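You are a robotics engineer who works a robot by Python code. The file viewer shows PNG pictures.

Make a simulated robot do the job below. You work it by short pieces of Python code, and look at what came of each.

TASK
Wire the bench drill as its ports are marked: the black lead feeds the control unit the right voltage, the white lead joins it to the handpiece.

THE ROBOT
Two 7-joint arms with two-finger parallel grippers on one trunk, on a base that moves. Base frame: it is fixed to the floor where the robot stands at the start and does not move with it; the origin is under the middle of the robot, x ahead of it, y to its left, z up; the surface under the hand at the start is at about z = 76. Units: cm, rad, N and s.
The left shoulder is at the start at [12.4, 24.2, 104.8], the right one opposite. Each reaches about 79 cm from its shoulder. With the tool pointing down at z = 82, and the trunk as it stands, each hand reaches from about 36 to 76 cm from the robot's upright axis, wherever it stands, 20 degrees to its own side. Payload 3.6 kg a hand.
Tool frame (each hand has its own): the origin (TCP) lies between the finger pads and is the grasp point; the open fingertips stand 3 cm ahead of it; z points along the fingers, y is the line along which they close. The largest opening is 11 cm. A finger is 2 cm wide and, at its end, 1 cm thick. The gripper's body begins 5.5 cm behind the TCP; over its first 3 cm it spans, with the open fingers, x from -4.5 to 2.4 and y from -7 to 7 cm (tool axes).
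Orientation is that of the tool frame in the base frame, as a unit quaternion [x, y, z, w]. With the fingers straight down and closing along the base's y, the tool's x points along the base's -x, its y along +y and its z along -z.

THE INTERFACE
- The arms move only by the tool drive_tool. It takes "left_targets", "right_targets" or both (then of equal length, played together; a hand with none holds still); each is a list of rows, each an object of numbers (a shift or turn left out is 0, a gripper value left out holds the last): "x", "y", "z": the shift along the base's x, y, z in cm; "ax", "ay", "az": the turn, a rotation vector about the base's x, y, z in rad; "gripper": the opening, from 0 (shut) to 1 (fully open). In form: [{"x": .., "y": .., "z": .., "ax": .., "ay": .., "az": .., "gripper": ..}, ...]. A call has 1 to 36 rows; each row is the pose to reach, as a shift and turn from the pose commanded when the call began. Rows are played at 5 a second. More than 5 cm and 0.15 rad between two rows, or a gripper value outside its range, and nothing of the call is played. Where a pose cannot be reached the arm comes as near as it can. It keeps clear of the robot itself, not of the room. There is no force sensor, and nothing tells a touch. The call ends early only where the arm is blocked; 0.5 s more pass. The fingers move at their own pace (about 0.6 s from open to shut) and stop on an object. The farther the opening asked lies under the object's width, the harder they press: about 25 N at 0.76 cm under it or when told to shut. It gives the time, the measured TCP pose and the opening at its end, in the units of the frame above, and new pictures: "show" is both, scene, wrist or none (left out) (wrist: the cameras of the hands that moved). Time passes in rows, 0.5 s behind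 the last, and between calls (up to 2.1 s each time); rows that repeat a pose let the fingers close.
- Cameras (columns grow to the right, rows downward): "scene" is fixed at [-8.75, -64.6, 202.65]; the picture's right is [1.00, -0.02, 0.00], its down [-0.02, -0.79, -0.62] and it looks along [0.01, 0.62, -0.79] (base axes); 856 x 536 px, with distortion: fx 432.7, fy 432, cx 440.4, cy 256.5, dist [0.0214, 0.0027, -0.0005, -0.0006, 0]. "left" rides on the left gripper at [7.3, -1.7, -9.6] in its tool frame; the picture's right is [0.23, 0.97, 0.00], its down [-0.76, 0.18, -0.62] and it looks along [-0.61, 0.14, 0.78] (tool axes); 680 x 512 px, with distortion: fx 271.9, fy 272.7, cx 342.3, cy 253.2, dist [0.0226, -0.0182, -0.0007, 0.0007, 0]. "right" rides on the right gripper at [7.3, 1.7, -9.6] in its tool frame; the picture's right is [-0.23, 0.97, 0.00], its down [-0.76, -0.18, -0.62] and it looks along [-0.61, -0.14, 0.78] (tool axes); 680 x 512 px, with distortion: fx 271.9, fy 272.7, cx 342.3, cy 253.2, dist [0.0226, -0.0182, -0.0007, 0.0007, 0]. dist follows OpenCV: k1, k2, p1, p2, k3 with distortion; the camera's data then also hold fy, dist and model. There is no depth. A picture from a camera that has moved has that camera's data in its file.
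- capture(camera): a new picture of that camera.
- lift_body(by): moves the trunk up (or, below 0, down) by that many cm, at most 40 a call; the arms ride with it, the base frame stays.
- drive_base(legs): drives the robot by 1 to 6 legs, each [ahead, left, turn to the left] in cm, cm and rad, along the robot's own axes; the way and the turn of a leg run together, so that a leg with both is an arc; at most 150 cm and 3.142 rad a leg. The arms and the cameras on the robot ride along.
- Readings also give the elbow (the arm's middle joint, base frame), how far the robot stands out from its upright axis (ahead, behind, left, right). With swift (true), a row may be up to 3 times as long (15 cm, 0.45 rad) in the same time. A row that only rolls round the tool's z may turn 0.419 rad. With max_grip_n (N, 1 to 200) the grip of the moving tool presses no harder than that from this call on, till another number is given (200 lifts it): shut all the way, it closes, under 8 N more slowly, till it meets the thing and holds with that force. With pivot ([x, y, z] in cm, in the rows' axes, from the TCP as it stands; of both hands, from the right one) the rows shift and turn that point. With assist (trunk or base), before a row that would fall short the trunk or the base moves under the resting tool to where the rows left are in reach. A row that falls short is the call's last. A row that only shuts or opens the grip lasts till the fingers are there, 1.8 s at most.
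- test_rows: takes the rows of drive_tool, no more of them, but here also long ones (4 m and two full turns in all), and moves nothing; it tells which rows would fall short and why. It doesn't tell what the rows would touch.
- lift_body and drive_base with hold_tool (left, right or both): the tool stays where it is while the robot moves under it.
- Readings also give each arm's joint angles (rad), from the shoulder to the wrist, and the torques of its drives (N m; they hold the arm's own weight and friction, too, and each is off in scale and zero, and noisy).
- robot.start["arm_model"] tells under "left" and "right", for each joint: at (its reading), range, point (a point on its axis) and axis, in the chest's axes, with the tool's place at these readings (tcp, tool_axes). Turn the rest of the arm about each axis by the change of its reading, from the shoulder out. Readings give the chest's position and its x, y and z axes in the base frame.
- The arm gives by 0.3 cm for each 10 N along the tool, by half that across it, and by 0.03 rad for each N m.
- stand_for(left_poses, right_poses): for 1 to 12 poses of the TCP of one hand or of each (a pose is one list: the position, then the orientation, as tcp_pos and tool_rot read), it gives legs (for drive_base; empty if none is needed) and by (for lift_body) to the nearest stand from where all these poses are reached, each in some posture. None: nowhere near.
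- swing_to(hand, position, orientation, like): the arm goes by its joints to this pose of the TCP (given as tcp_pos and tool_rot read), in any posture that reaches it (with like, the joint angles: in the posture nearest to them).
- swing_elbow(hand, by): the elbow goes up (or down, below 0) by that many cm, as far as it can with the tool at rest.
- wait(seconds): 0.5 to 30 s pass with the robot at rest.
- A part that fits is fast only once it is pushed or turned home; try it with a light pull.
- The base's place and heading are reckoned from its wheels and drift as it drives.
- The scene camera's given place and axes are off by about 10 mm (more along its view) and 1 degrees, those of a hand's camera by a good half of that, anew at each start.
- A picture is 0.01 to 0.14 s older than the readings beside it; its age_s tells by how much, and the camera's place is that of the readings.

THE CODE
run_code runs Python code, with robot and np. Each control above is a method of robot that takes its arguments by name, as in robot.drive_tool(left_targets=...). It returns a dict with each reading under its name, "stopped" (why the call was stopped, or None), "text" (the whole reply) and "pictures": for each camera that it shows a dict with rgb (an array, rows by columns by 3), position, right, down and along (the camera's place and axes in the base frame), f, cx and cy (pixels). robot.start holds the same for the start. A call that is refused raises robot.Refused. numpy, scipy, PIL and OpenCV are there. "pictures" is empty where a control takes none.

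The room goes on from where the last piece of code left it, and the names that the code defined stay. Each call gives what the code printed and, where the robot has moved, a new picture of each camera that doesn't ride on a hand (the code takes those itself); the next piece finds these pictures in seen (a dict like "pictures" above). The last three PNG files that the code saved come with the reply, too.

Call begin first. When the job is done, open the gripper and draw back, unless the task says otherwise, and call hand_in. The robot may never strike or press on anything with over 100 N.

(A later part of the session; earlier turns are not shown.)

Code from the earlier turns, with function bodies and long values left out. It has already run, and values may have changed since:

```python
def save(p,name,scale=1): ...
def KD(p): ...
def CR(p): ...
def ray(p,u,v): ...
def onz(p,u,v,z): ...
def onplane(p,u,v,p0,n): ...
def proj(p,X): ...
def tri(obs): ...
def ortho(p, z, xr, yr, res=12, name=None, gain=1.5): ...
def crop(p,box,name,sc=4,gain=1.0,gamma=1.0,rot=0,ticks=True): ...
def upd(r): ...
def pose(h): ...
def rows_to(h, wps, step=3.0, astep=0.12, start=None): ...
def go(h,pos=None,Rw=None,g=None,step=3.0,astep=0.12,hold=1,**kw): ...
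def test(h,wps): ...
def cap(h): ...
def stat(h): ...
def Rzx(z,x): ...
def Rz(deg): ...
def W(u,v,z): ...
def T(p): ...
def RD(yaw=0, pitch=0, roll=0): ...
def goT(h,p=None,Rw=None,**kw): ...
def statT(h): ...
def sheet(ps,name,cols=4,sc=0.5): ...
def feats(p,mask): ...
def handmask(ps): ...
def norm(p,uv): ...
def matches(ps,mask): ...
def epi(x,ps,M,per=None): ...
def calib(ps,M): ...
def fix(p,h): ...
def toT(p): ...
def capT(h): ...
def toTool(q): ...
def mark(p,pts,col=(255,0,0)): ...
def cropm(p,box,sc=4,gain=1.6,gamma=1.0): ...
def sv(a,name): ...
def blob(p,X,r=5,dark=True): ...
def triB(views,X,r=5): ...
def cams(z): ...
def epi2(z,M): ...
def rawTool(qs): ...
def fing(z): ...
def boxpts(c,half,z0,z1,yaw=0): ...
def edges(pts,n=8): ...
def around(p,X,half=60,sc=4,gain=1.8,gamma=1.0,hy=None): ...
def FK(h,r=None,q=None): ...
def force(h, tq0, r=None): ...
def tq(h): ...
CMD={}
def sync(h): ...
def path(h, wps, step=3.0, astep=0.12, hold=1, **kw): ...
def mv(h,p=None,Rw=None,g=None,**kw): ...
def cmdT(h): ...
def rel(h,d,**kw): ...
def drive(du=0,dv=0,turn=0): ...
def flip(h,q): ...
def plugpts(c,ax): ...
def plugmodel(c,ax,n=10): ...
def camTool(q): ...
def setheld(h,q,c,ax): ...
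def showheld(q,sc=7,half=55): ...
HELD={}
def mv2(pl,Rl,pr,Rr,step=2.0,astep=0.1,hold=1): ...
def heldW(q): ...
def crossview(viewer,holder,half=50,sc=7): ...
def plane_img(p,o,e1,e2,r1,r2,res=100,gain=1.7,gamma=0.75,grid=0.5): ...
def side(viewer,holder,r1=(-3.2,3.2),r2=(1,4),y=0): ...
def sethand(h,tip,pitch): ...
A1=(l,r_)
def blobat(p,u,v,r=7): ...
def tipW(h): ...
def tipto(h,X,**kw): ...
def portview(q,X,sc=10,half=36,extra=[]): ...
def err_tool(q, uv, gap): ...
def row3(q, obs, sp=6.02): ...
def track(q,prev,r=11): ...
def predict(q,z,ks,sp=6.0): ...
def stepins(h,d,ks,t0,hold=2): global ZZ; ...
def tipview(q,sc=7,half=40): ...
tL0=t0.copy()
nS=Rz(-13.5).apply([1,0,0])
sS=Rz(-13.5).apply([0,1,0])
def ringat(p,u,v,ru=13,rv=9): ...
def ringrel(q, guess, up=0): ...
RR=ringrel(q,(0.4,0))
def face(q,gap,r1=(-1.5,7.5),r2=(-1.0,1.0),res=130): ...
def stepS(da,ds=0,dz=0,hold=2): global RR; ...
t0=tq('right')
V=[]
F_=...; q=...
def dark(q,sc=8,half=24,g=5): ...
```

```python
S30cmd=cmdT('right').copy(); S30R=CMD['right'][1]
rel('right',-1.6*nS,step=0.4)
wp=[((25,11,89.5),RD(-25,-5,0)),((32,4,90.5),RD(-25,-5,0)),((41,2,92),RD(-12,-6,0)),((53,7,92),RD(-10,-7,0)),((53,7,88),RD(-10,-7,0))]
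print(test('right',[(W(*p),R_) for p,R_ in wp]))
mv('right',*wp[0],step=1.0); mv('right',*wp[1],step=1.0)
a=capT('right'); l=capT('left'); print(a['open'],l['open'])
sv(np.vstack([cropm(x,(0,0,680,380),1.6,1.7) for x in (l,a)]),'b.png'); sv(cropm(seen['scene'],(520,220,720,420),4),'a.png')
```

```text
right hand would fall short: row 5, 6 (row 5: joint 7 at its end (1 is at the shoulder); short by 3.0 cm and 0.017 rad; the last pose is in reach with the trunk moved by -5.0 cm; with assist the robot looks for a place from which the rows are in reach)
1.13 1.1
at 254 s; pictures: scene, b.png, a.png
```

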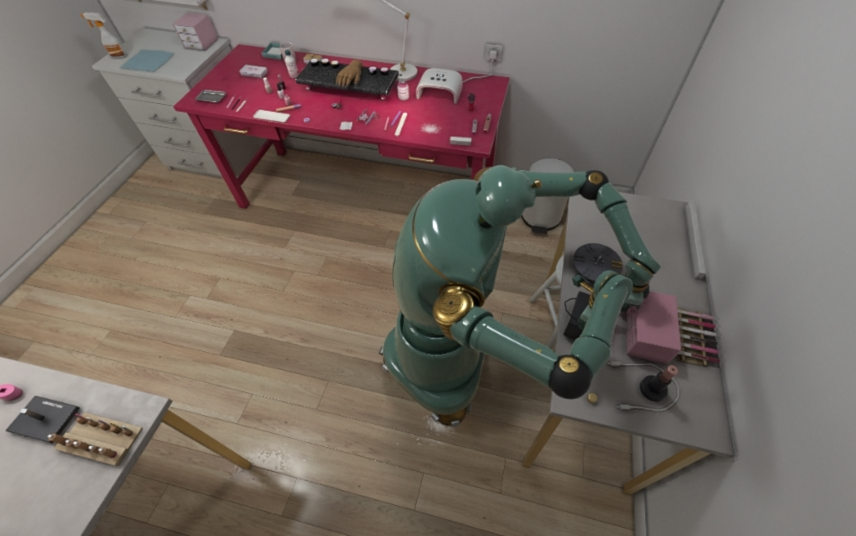

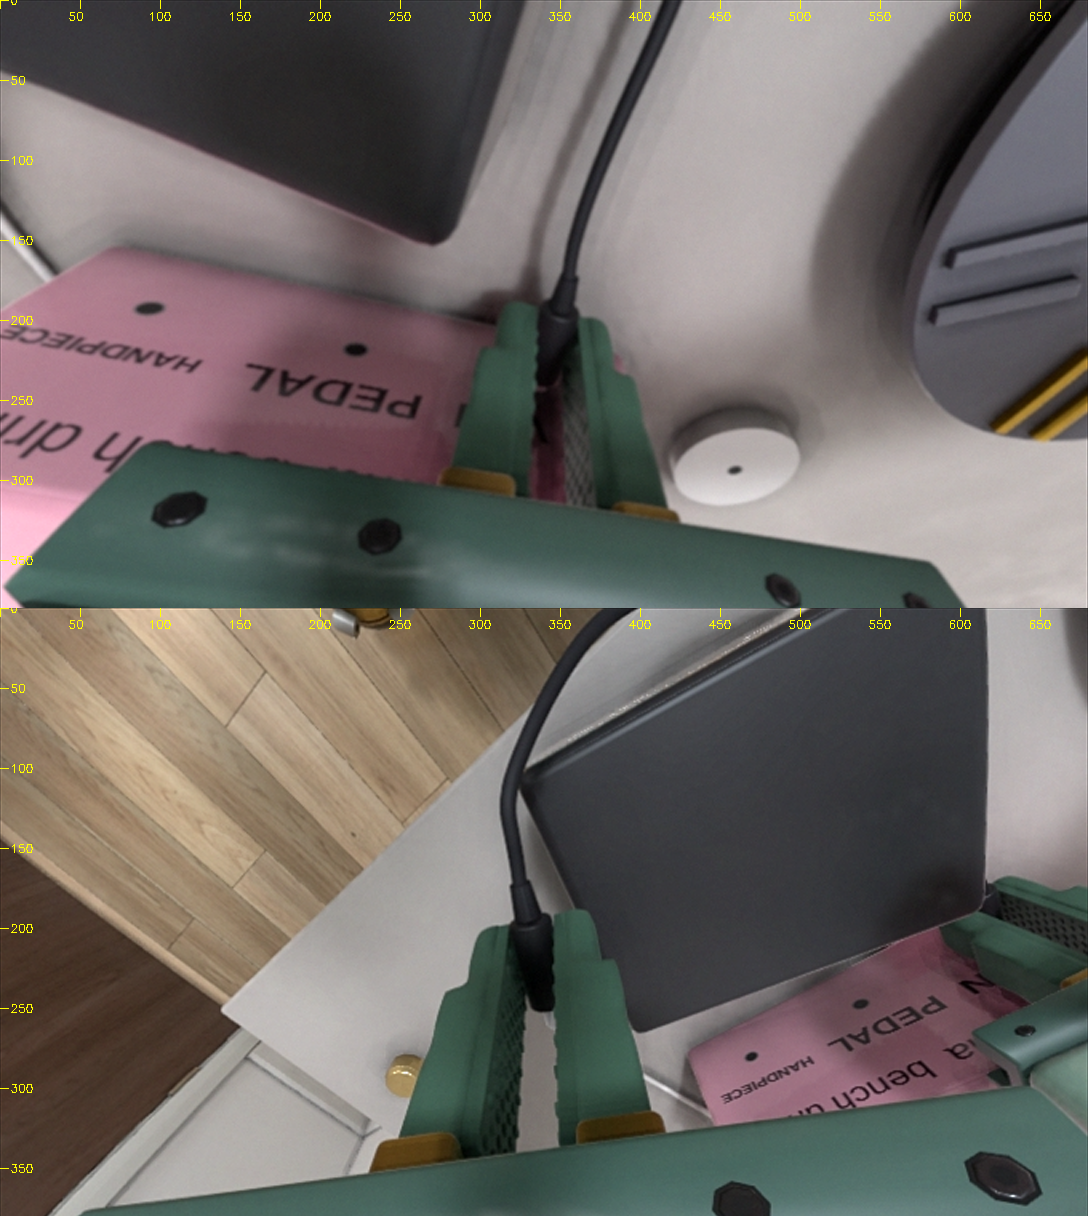

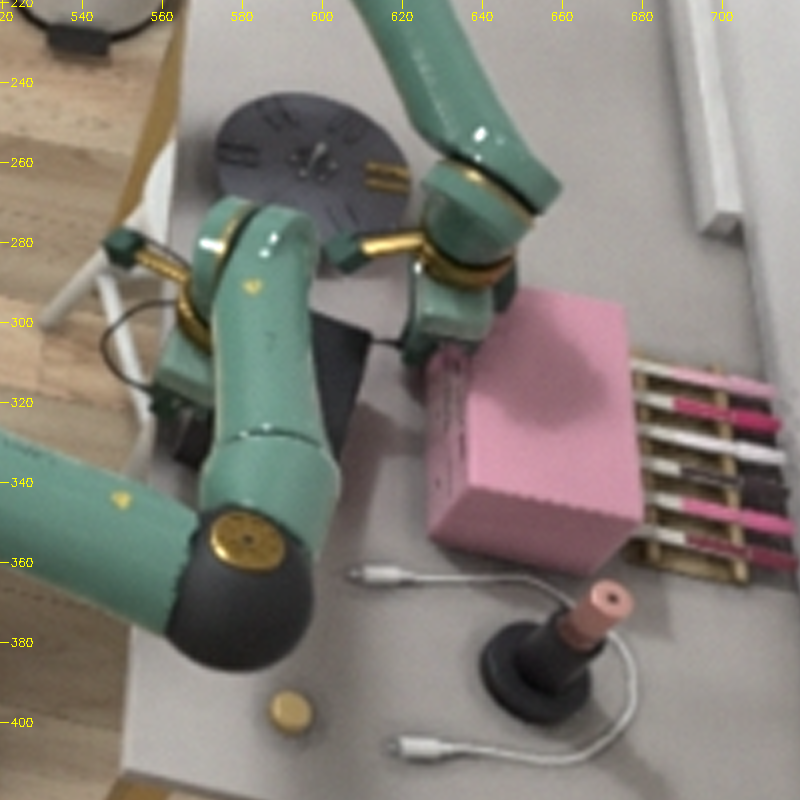

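```python
for yaw,u,v,pt in ((-25,52,7,-6),(-20,51,8,-5),(-35,53,7,-6),(-15,50.5,6.5,-4)):
    print(yaw,u,v,test('right',[(W(43,2,95),RD(yaw,pt,0)),(W(u,v,92),RD(yaw,pt,0)),(W(u,v,88),RD(yaw,pt,0))]))
mv('right',(34,5,96),RD(-25,-5,0),step=1.0); mv('right',(39,3,97),RD(-22,-5,0),step=1.0)
a=capT('right'); l=capT('left'); print(a['open'],l['open'],force('left',tL0))
sv(np.vstack([cropm(x,(0,0,680,380),1.6,1.7) for x in (l,a)]),'b.png')
```

```text
-25 52 7 every row is in reach
-20 51 8 right hand would fall short: row 5 (row 5: the arm would meet the other arm; short by 1.8 cm and 0.0 rad; another posture of the arm reaches the last pose; with assist the robot looks for a place from which the rows are in reach)
-35 53 7 right hand would fall short: row 4 (row 4: the arm is stretched; short by 0.4 cm and 0.0 rad; another posture of the arm reaches the last pose; with assist the robot looks for a place from which the rows are in reach)
-15 50.5 6.5 every row is in reach
1.13 1.1 [2.408 0.387 0.846]
at 258 s; pictures: scene, b.png
```

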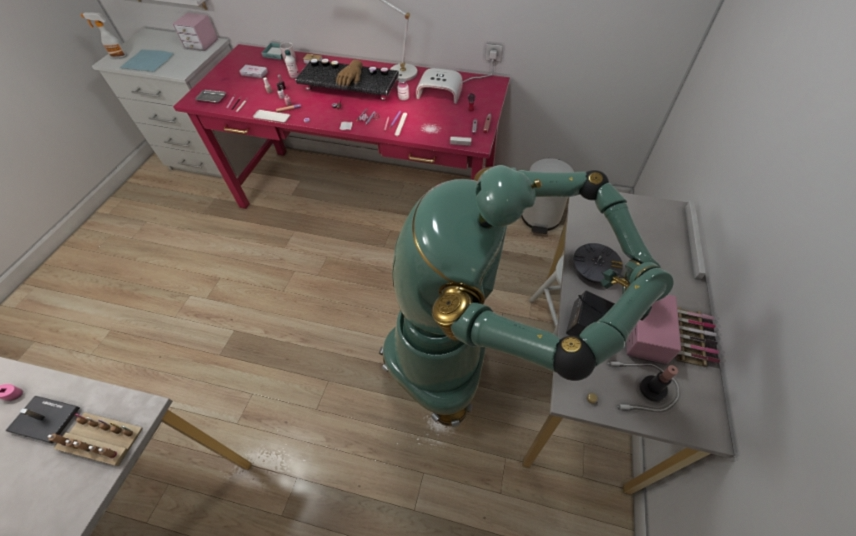

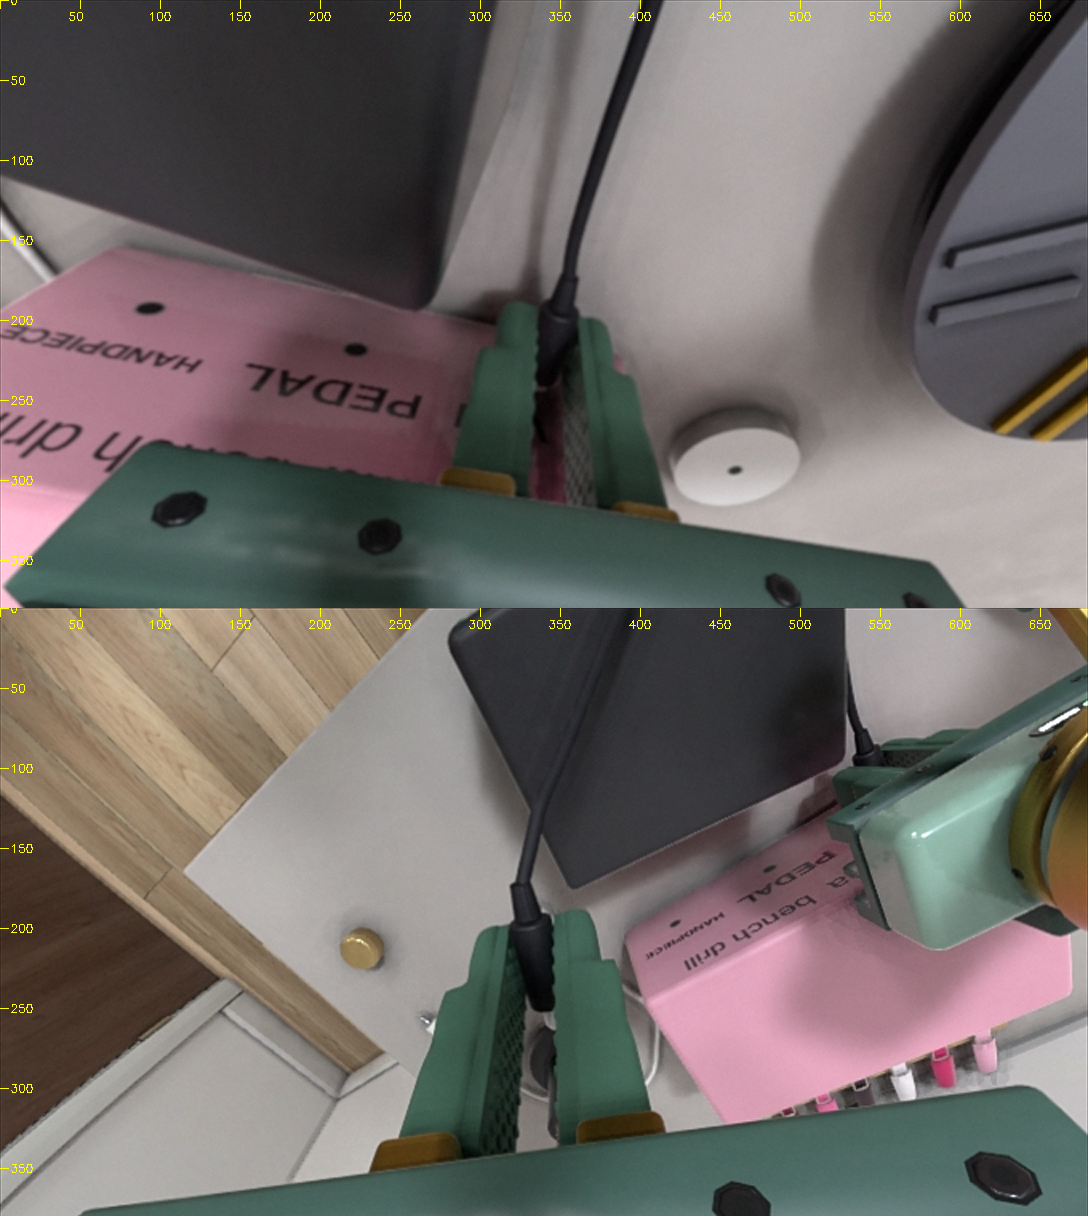

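```python
sv(cropm(seen['scene'],(540,250,660,370),8,2.0,0.7),'a.png')
sv(np.hstack([showheld(l,5),showheld(a,5)]),'b.png')
sv(ortho(a,84.3,(26,50),(0,24),30,gain=2.2),'c.png')
```

```text
at 258 s; pictures: a.png, b.png, c.png
```

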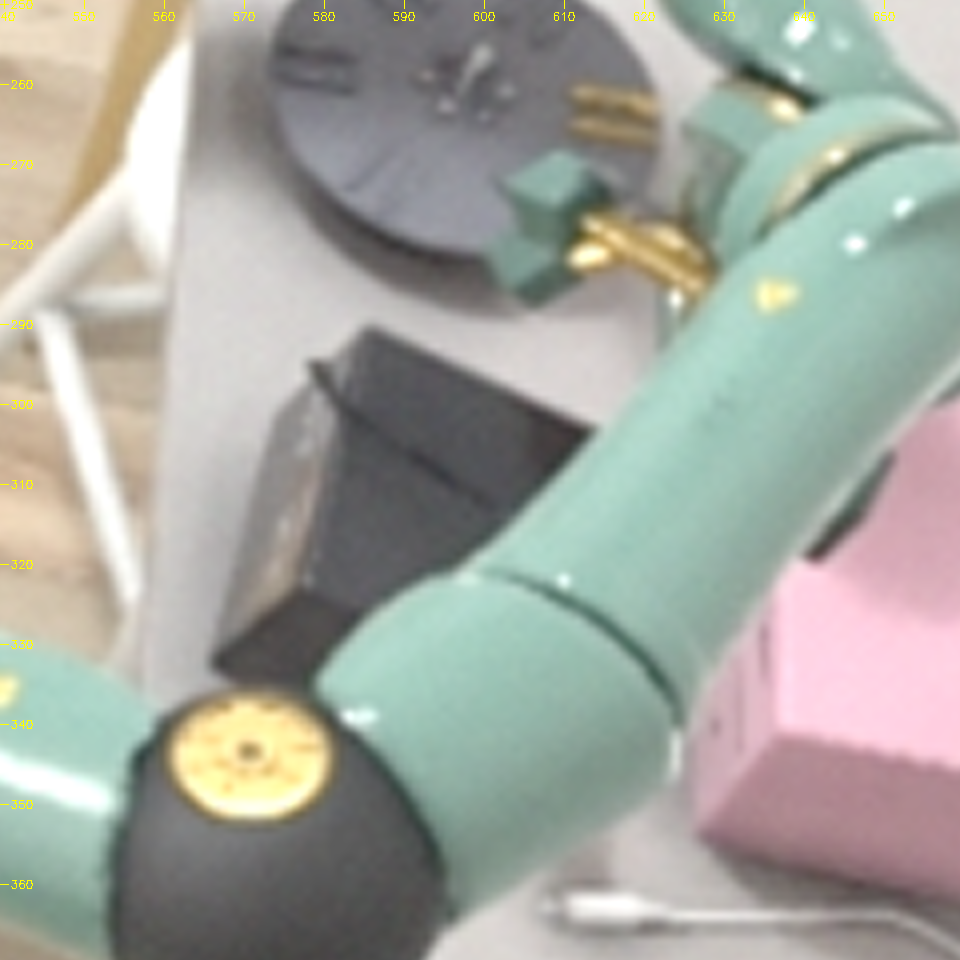

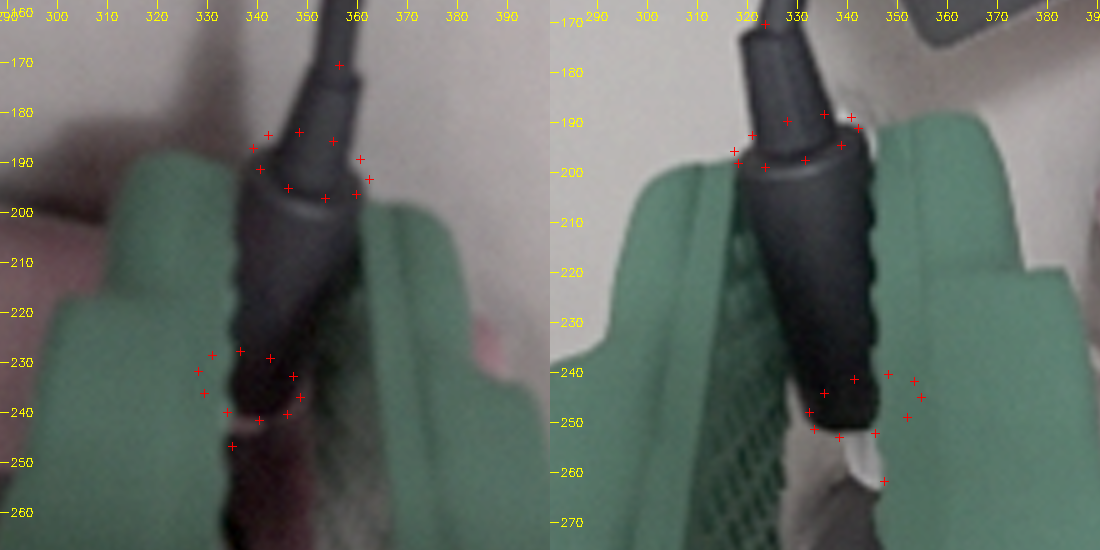

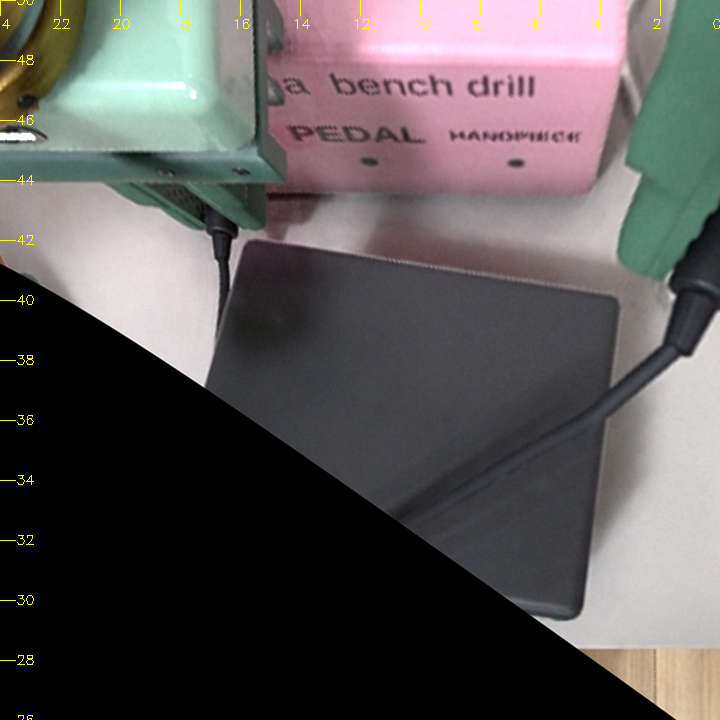

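```python
mv('right',(34,5,96),RD(-25,-5,0),step=0.4); mv('right',(32,6,92),RD(-25,-5,0),step=0.5,hold=3)
a=capT('right'); l=capT('left'); print(a['open'],l['open'],force('left',tL0))
sv(np.vstack([cropm(x,(0,0,680,380),1.6,1.7) for x in (l,a)]),'b.png')
sv(ortho(a,84.3,(22,46),(0,24),30,gain=2.2),'c.png')
```

```text
1.13 1.1 [ 2.337 -0.668  1.024]
at 263 s; pictures: scene, b.png, c.png
```

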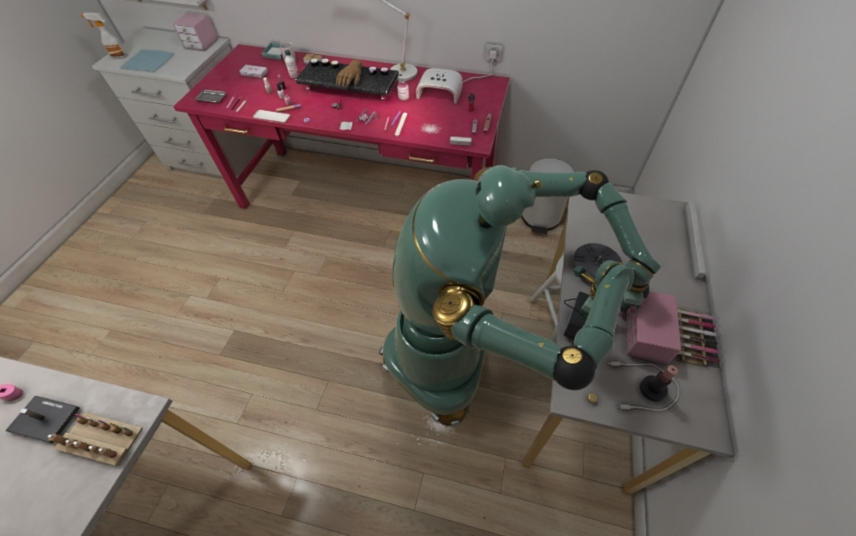

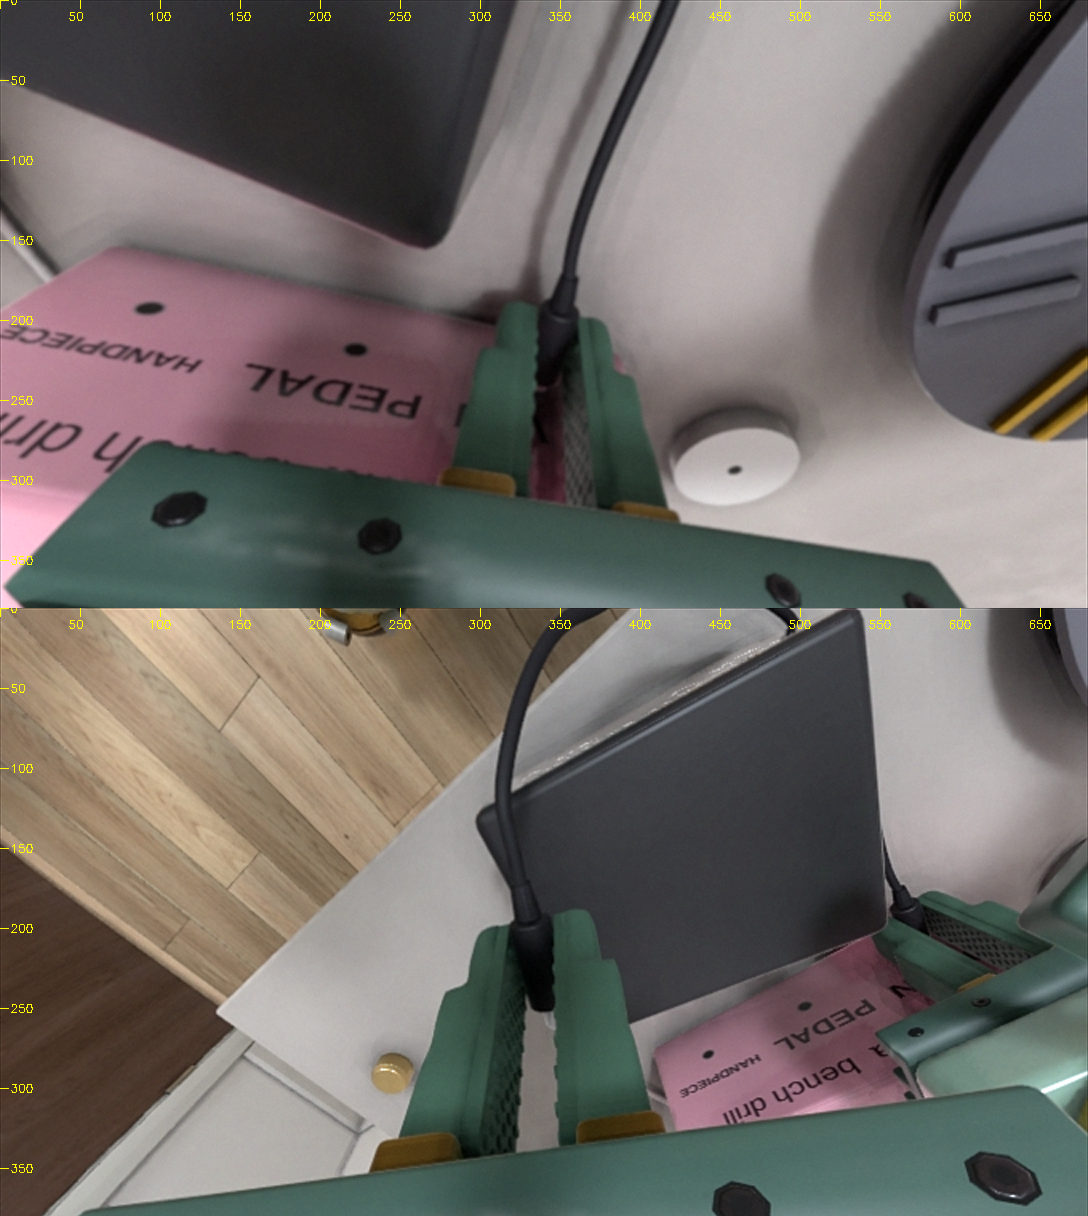

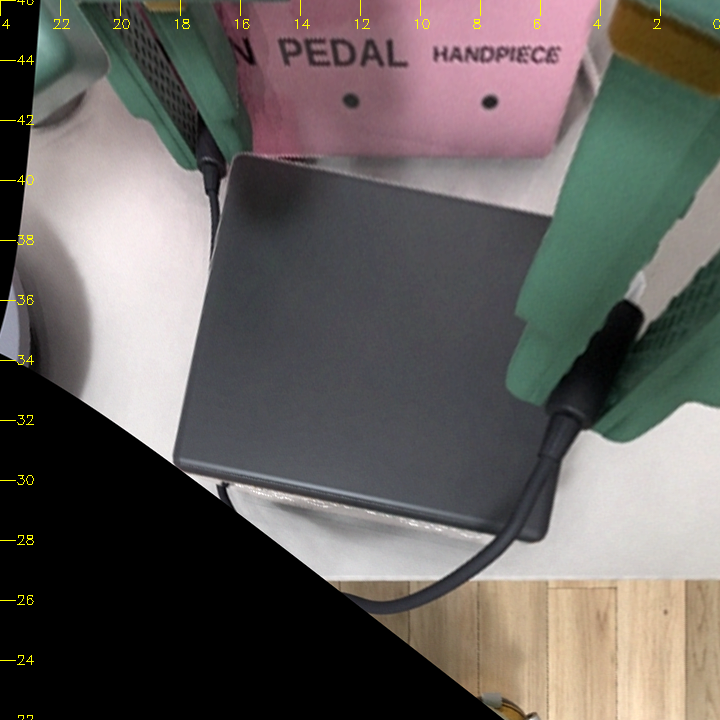

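```python
YS=-11.2; nS=Rz(YS).apply([1,0,0]); sS=Rz(YS).apply([0,1,0]); S30=np.array([28.5,9.1,79.1])
mv('right',(25.5,11,89.5),RD(-20,-5,0),step=0.8)
mv('right',(24.3,11.2,84),RD(YS,-5,0),step=0.8)
tipto('right',S30-1.5*nS+1.0*sS,step=0.6,hold=2); B1=capT('right')
nT=B1['R'].inv().apply(nS); upT=B1['R'].inv().apply([0,0,1])
sv(face(B1,1.5,(-2.5,7)),'a.png'); sv(cropm(B1,(0,0,680,380),1.6,1.7),'b.png')
```

```text
tip [27.327 10.427 79.195] [ 0.98  -0.195  0.03 ]
at 270 s; pictures: scene, a.png, b.png
```

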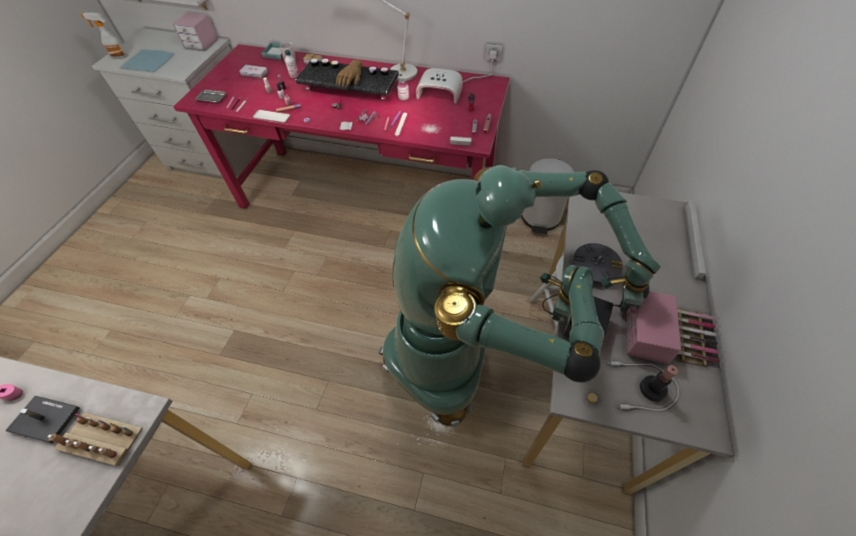

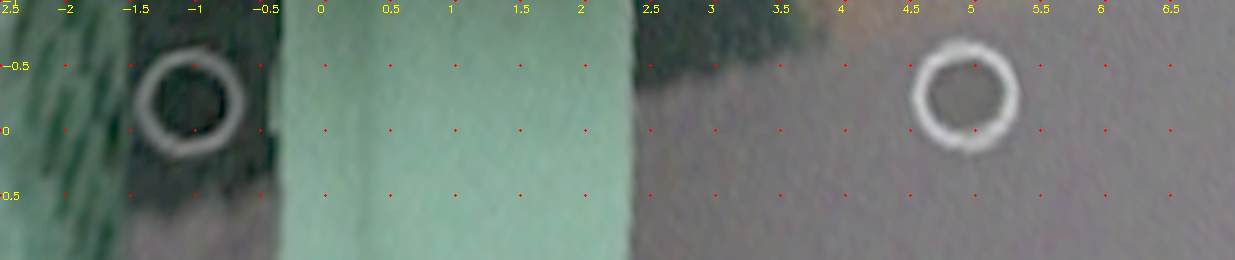

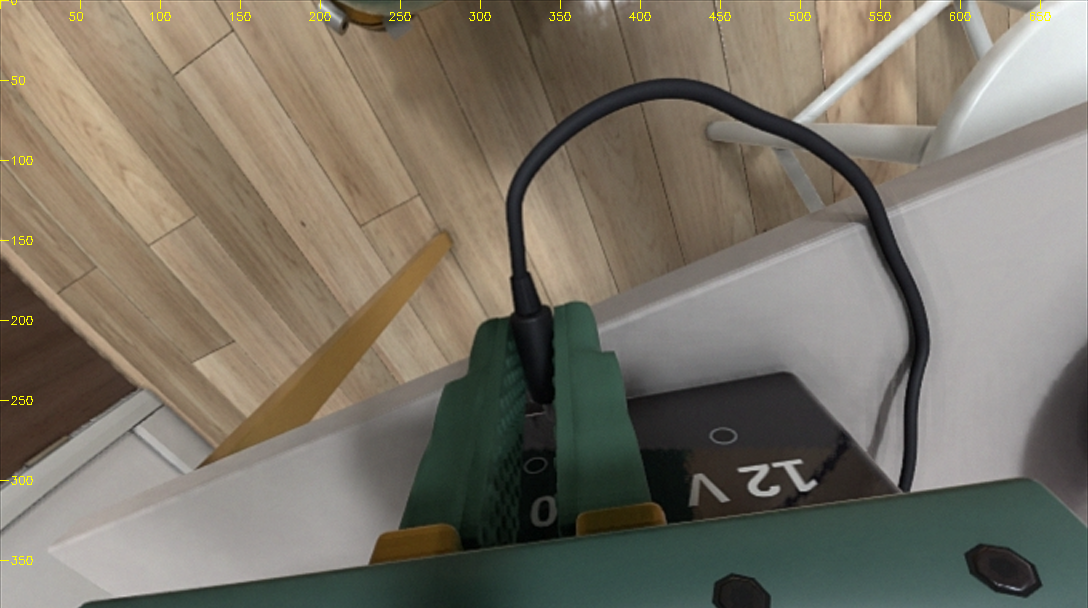

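```python
INcmd=cmdT('left').copy(); INR=CMD['left'][1]
rel('left',(-2.0,0,0),step=0.4)
mv('left',(41.6,23.6,82),RD(3,4.3,0),step=0.8,hold=2); l=capT('left')
sv(np.hstack([ortho(x,z,(26,56),(10,40),20,gain=1.6) for x,z in ((l,79),(A1[0],79))]),'a.png')
print(l['tcp'])
```

```text
[41.465 23.548 82.   ]
at 273 s; pictures: scene, a.png
```

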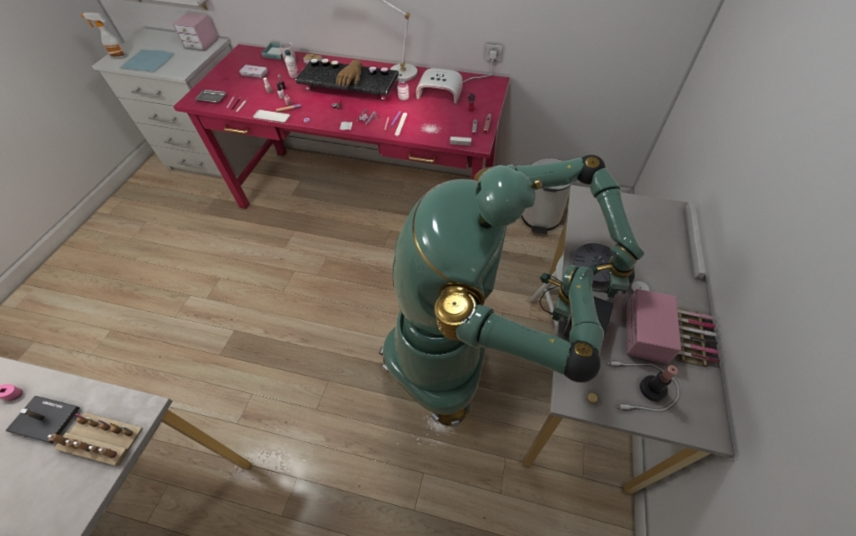

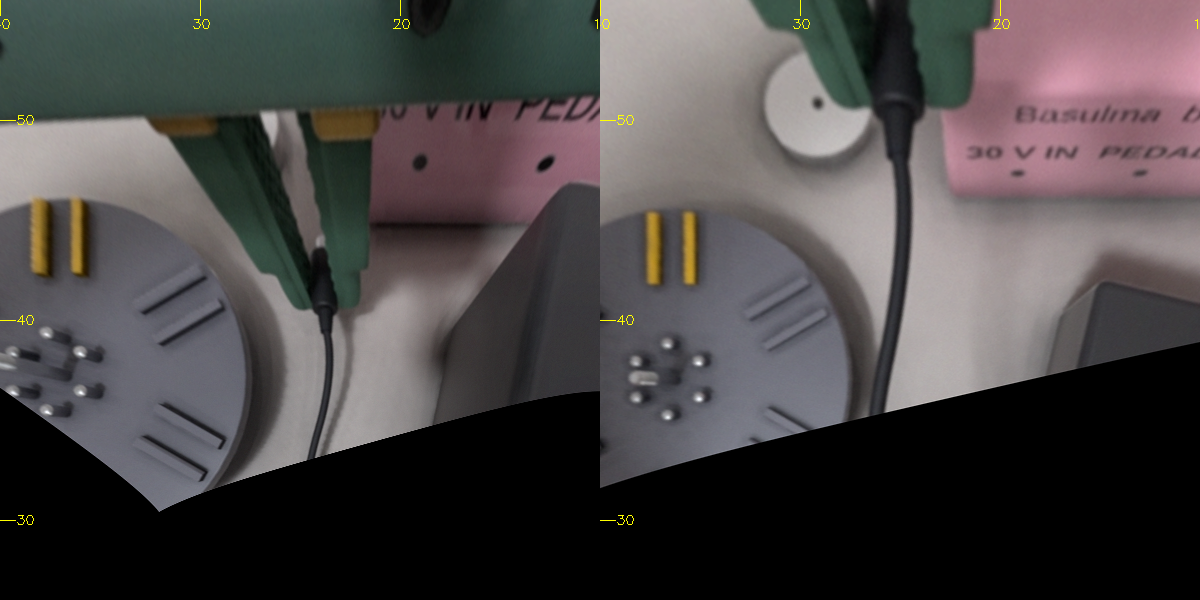

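```python
mv('left',(41.8,24.0,80.2),RD(2,4.3,0),step=0.5); t0L=tq('left')
for z in (79.8,79.5,79.3,79.15,79.03,78.9):
    mv('left',(41.8,24.0,z),step=0.2); F_=force('left',t0L); print(z,T(pose('left')[0]),F_)
    if F_[2]<-2.5: break
rel('left',(0,0,0.08))
mv('left',g=0.16,hold=4); a=capT('left'); upd(robot.wait(seconds=2)); b=capT('left')
mv('left',g=0.27,hold=3); upd(robot.wait(seconds=3)); c=capT('left')
sv(np.hstack([showheld(x,5) for x in (a,b,c)]),'a.png')
```

```text
79.8 [41.796 24.002 79.76 ] [-0.441 -0.069  0.308]
79.5 [41.681 24.043 79.45 ] [-0.017 -0.034 -0.324]
79.3 [41.734 24.037 79.12 ] [-0.139 -0.181 -0.463]
79.15 [41.761 23.941 79.15 ] [-0.035 -0.471 -0.574]
79.03 [41.725 23.921 79.21 ] [-0.324 -0.632 -2.634]
at 286 s; pictures: scene, a.png
```

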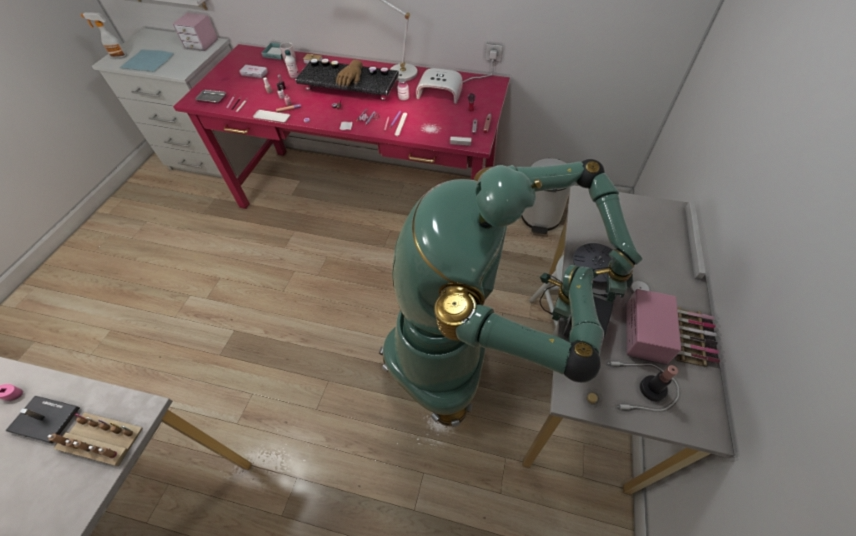

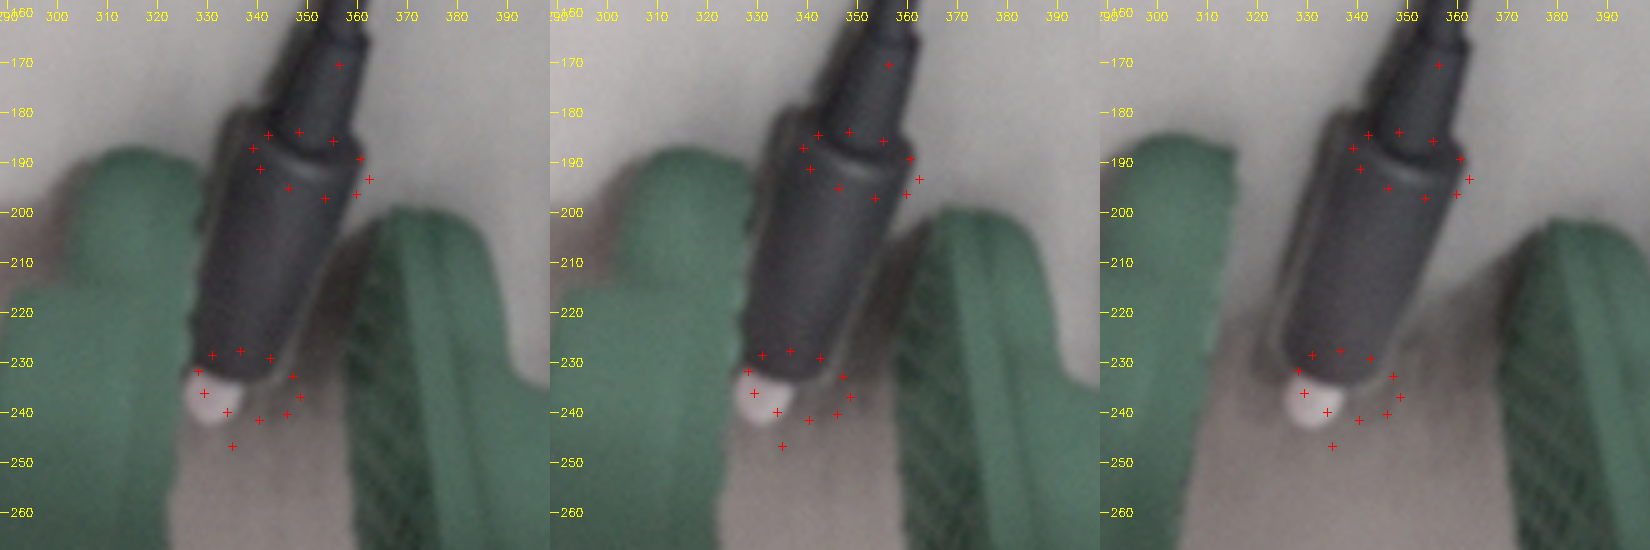

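```python
mv('left',(41.8,24.0,84),step=1.0); l=capT('left'); P1rest=l
mv('left',(44,24,96),step=2.5)
BK=np.array([29.1,12.05,0])+10.8*nS; RB=RD(180+YS,10,0)
def bkpos(gap,z=83.0): return BK+nS*(gap+0.95+0.52)-0.7*sS+[0,0,z]
print(BK,bkpos(1))
print(test('left',[(W(46,24,97),RD(90,0,0)),(W(45,20,97),RB),(W(*bkpos(1.5,95)),RB),(W(*bkpos(0)),RB)]))
sv(ortho(l,76.5,(30,50),(16,30),40,gain=1.6),'a.png')
```

```text
[39.694  9.952  0.   ] [41.981  8.786 83.   ]
every row is in reach
at 289 s; pictures: scene, a.png
```

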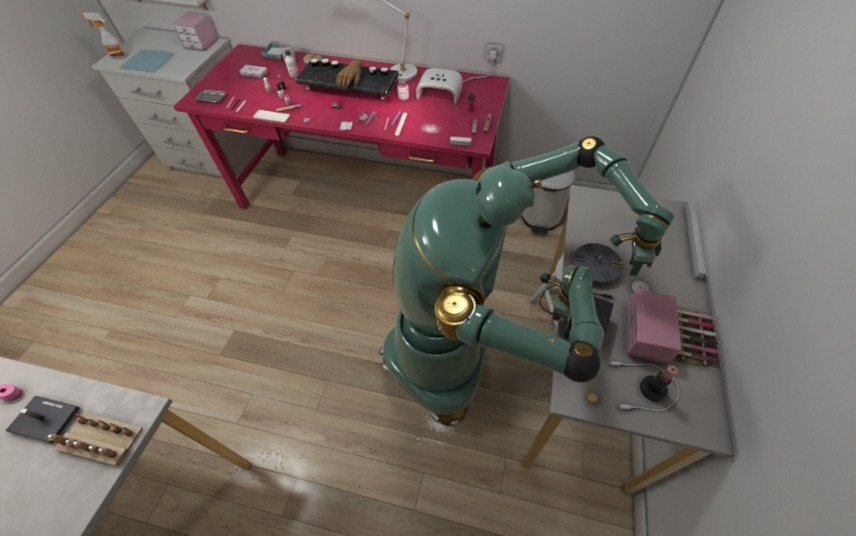

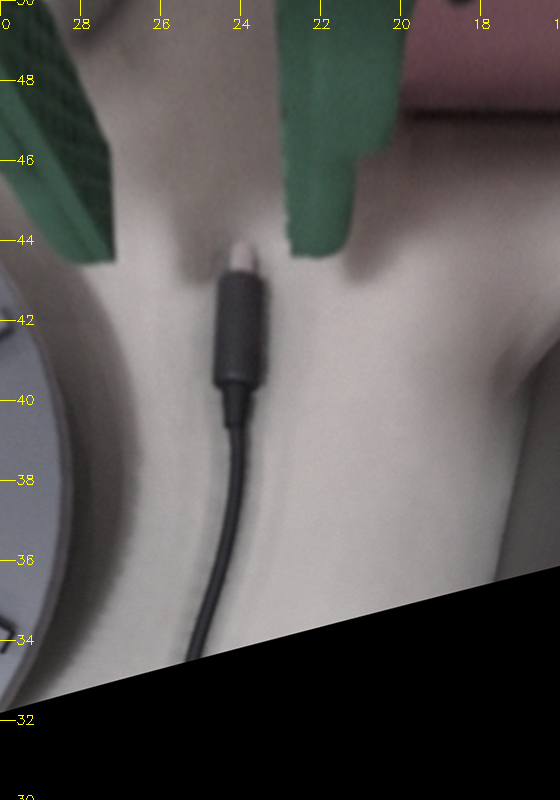

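```python
mv('left',(46,24,97),RD(90,0,0),g=0.65); mv('left',(45,20,97),RB)
mv('left',bkpos(1.5,95),step=2); mv('left',bkpos(1.5),step=1.5)
mv('left',bkpos(0.8),step=0.3); t0L=tq('left'); l=capT('left')
sv(cropm(l,(0,0,680,380),1.6,1.7),'b.png')
for g in np.arange(0.6,-0.7,-0.15):
    mv('left',bkpos(g),step=0.2); F_=force('left',t0L); print(round(g,2),T(pose('left')[0]),F_)
    if F_@nS<-2.0: break
B1=capT('right'); sv(face(B1,1.5,(-2.5,7)),'a.png')
```

```text
0.6 [41.424  8.842 82.82 ] [0.089 0.156 0.092]
0.45 [41.358  8.927 82.96 ] [-1.318  0.352 -0.089]
0.3 [41.344  9.017 82.95 ] [-4.253  0.945 -0.807]
at 301 s; pictures: scene, b.png, a.png
```

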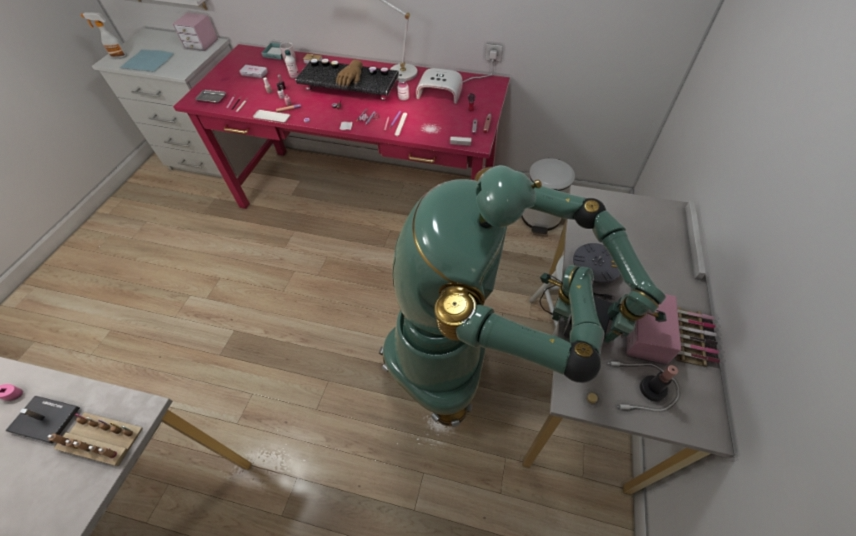

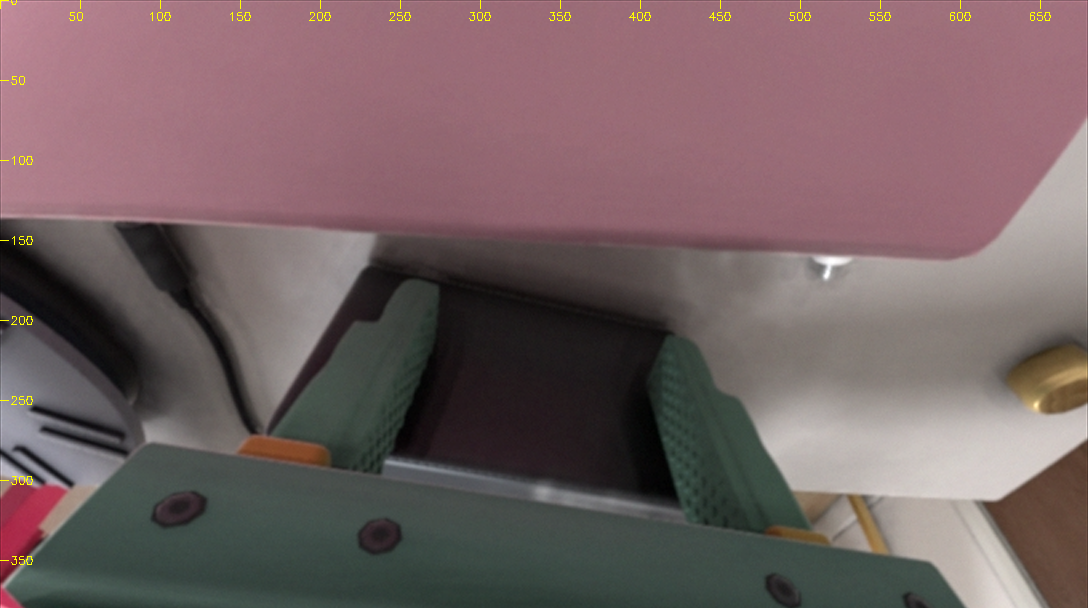

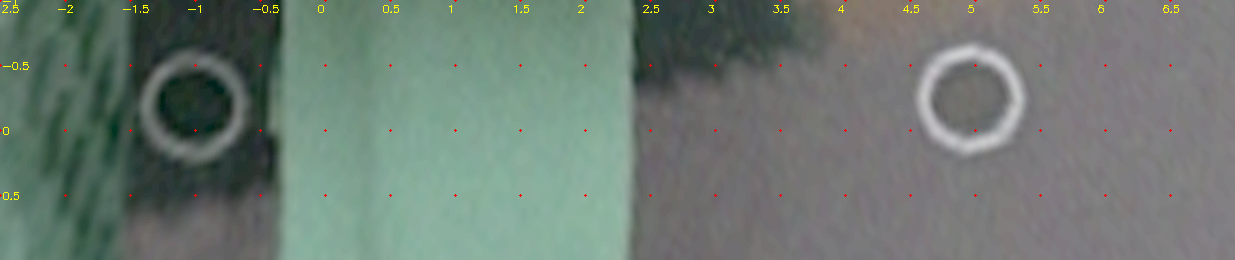

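```python
rel('right',0.9*nS-1.05*sS+[0,0,0.16],step=0.3,hold=2); RR=np.array([0.65,0]); t0=tq('right')
q,F_=stepS(0.2); 
q,F_=stepS(0.15,float(np.clip(RR[1]*0.8-0.02,-.15,.15))); t0=tq('right'); F_*=0; V=[]
for i in range(9):
    q,F_=stepS(0.15,float(np.clip(-F_[1]*0.012,-.05,.05)),float(np.clip(-F_[2]*0.015,-.05,.05))); V.append(q); print('     left',force('left',t0L))
    if F_[0]>11: break
sv(np.hstack([dark(q) for q in V[-4:]]),'a.png')
```

```text
tcp [23.856 14.461 81.43 ] hole [0.527 0.142] F [-0.318  0.199 -0.665] open 1.13
tcp [23.941 14.604 81.58 ] hole [ 0.289 -0.043] F [ 0.205 -0.31   0.102] open 1.13
tcp [24.232 14.426 81.5  ] hole [0.089 0.031] F [-0.307  0.302 -0.069] open 1.13
     left [-4.4    1.047 -0.462]
tcp [24.173 14.632 81.63 ] hole [ 0.031 -0.014] F [ 0.781 -0.906 -2.205] open 1.13
     left [-4.81   1.05  -0.529]
tcp [24.249 14.569 81.55 ] hole [-0.089 -0.023] F [ 1.451  0.203 -1.718] open 1.13
     left [-4.84   1.051 -0.522]
tcp [24.388 14.538 81.56 ] hole [-0.182 -0.019] F [2.438 0.013 0.194] open 1.13
     left [-4.749  1.016 -0.428]
tcp [24.612 14.628 81.51 ] hole [-0.307 -0.027] F [ 4.502 -1.289 -1.388] open 1.13
     left [-5.334  1.216 -0.472]
tcp [24.701 14.472 81.52 ] hole [-0.368 -0.024] F [ 6.018 -0.39   0.056] open 1.13
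     left [-5.361  1.115 -0.429]
tcp [24.724 14.472 81.52 ] hole [-0.395 -0.019] F [ 6.989 -0.376  0.313] open 1.13
     left [-5.405  1.15  -0.35 ]
tcp [24.719 14.615 81.52 ] hole [-0.498 -0.021] F [ 9.768 -1.673  0.952] open 1.13
     left [-5.98   1.289 -0.385]
tcp [24.938 14.513 81.54 ] hole [-0.693 -0.029] F [ 8.068  2.2   -0.063] open 1.13
     left [-5.489  1.044 -0.411]
at 312 s; pictures: scene, a.png
```

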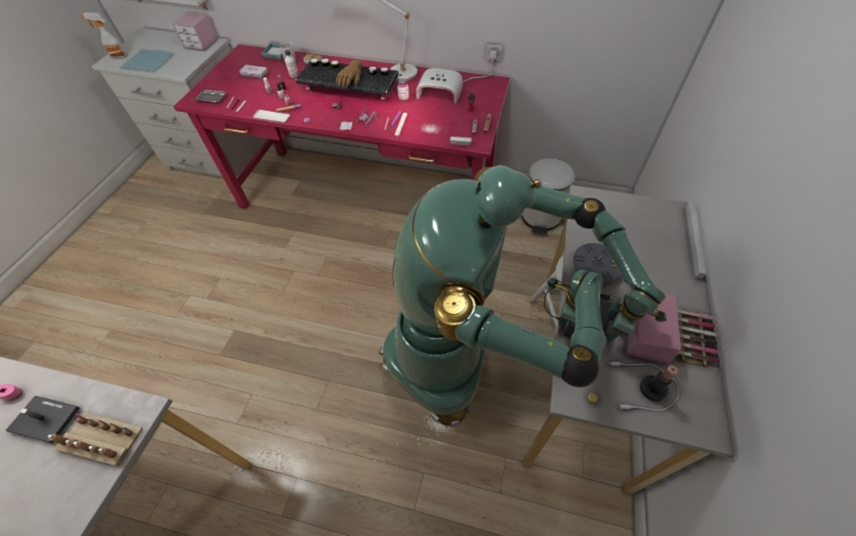

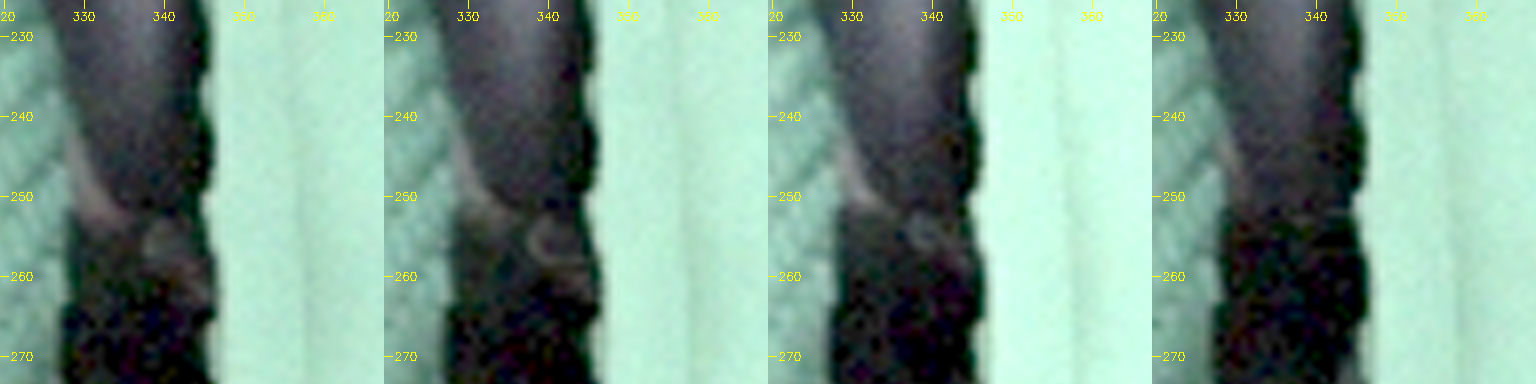

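```python
V=[]
for i in range(8):
    q,F_=stepS(0.15,float(np.clip(-F_[1]*0.012,-.05,.05)),float(np.clip(-F_[2]*0.015,-.05,.05))); V.append(q); print('     left',force('left',t0L),T(pose('left')[0]))
    if F_[0]>17: break
sv(np.hstack([dark(q) for q in V[-4:]]),'a.png')
sv(cropm(q,(240,150,540,340),4,2.6,0.6),'b.png')
```

```text
tcp [24.952 14.508 81.53 ] hole [-0.709 -0.025] F [10.784 -0.859 -1.849] open 1.13
     left [-7.47   0.882  0.034] [41.432  9.072 82.89 ]
OFF right 0.64 0.005 time_s: 314.0
left_tcp_pos: [42.36, -2.43, 83.03]
left_tool_rot: [0.97, -0.23, -0.077, -0.02]
left_opening: 7.12
left_joint angles: [1.953, -0.098, -1.834, 0.967, -1.801, 1.822, 0.264]
left_joint torques: [16.27, -0.94, 5.35, 0.92, 1.47, 1.46, -0.06]
left_elbow: [34.88, 23.27, 105.75]
right_tcp_pos:
tcp [24.988 14.482 81.52 ] hole [-0.737 -0.02 ] F [14.262  1.176 -2.079] open 1.13
     left [-8.399  1.6   -0.539] [41.469  8.979 83.03 ]
tcp [25.126 14.451 81.61 ] hole [-0.779 -0.03 ] F [16.347  2.469 -0.749] open 1.13
     left [-9.514  1.486 -0.776] [41.52   8.982 83.06 ]
tcp [25.26  14.429 81.71 ] hole [-0.808 -0.033] F [18.646  2.55  -1.191] open 1.13
     left [-11.549   1.772  -0.601] [41.508  8.875 82.99 ]
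at 316 s; pictures: scene, a.png, b.png
```

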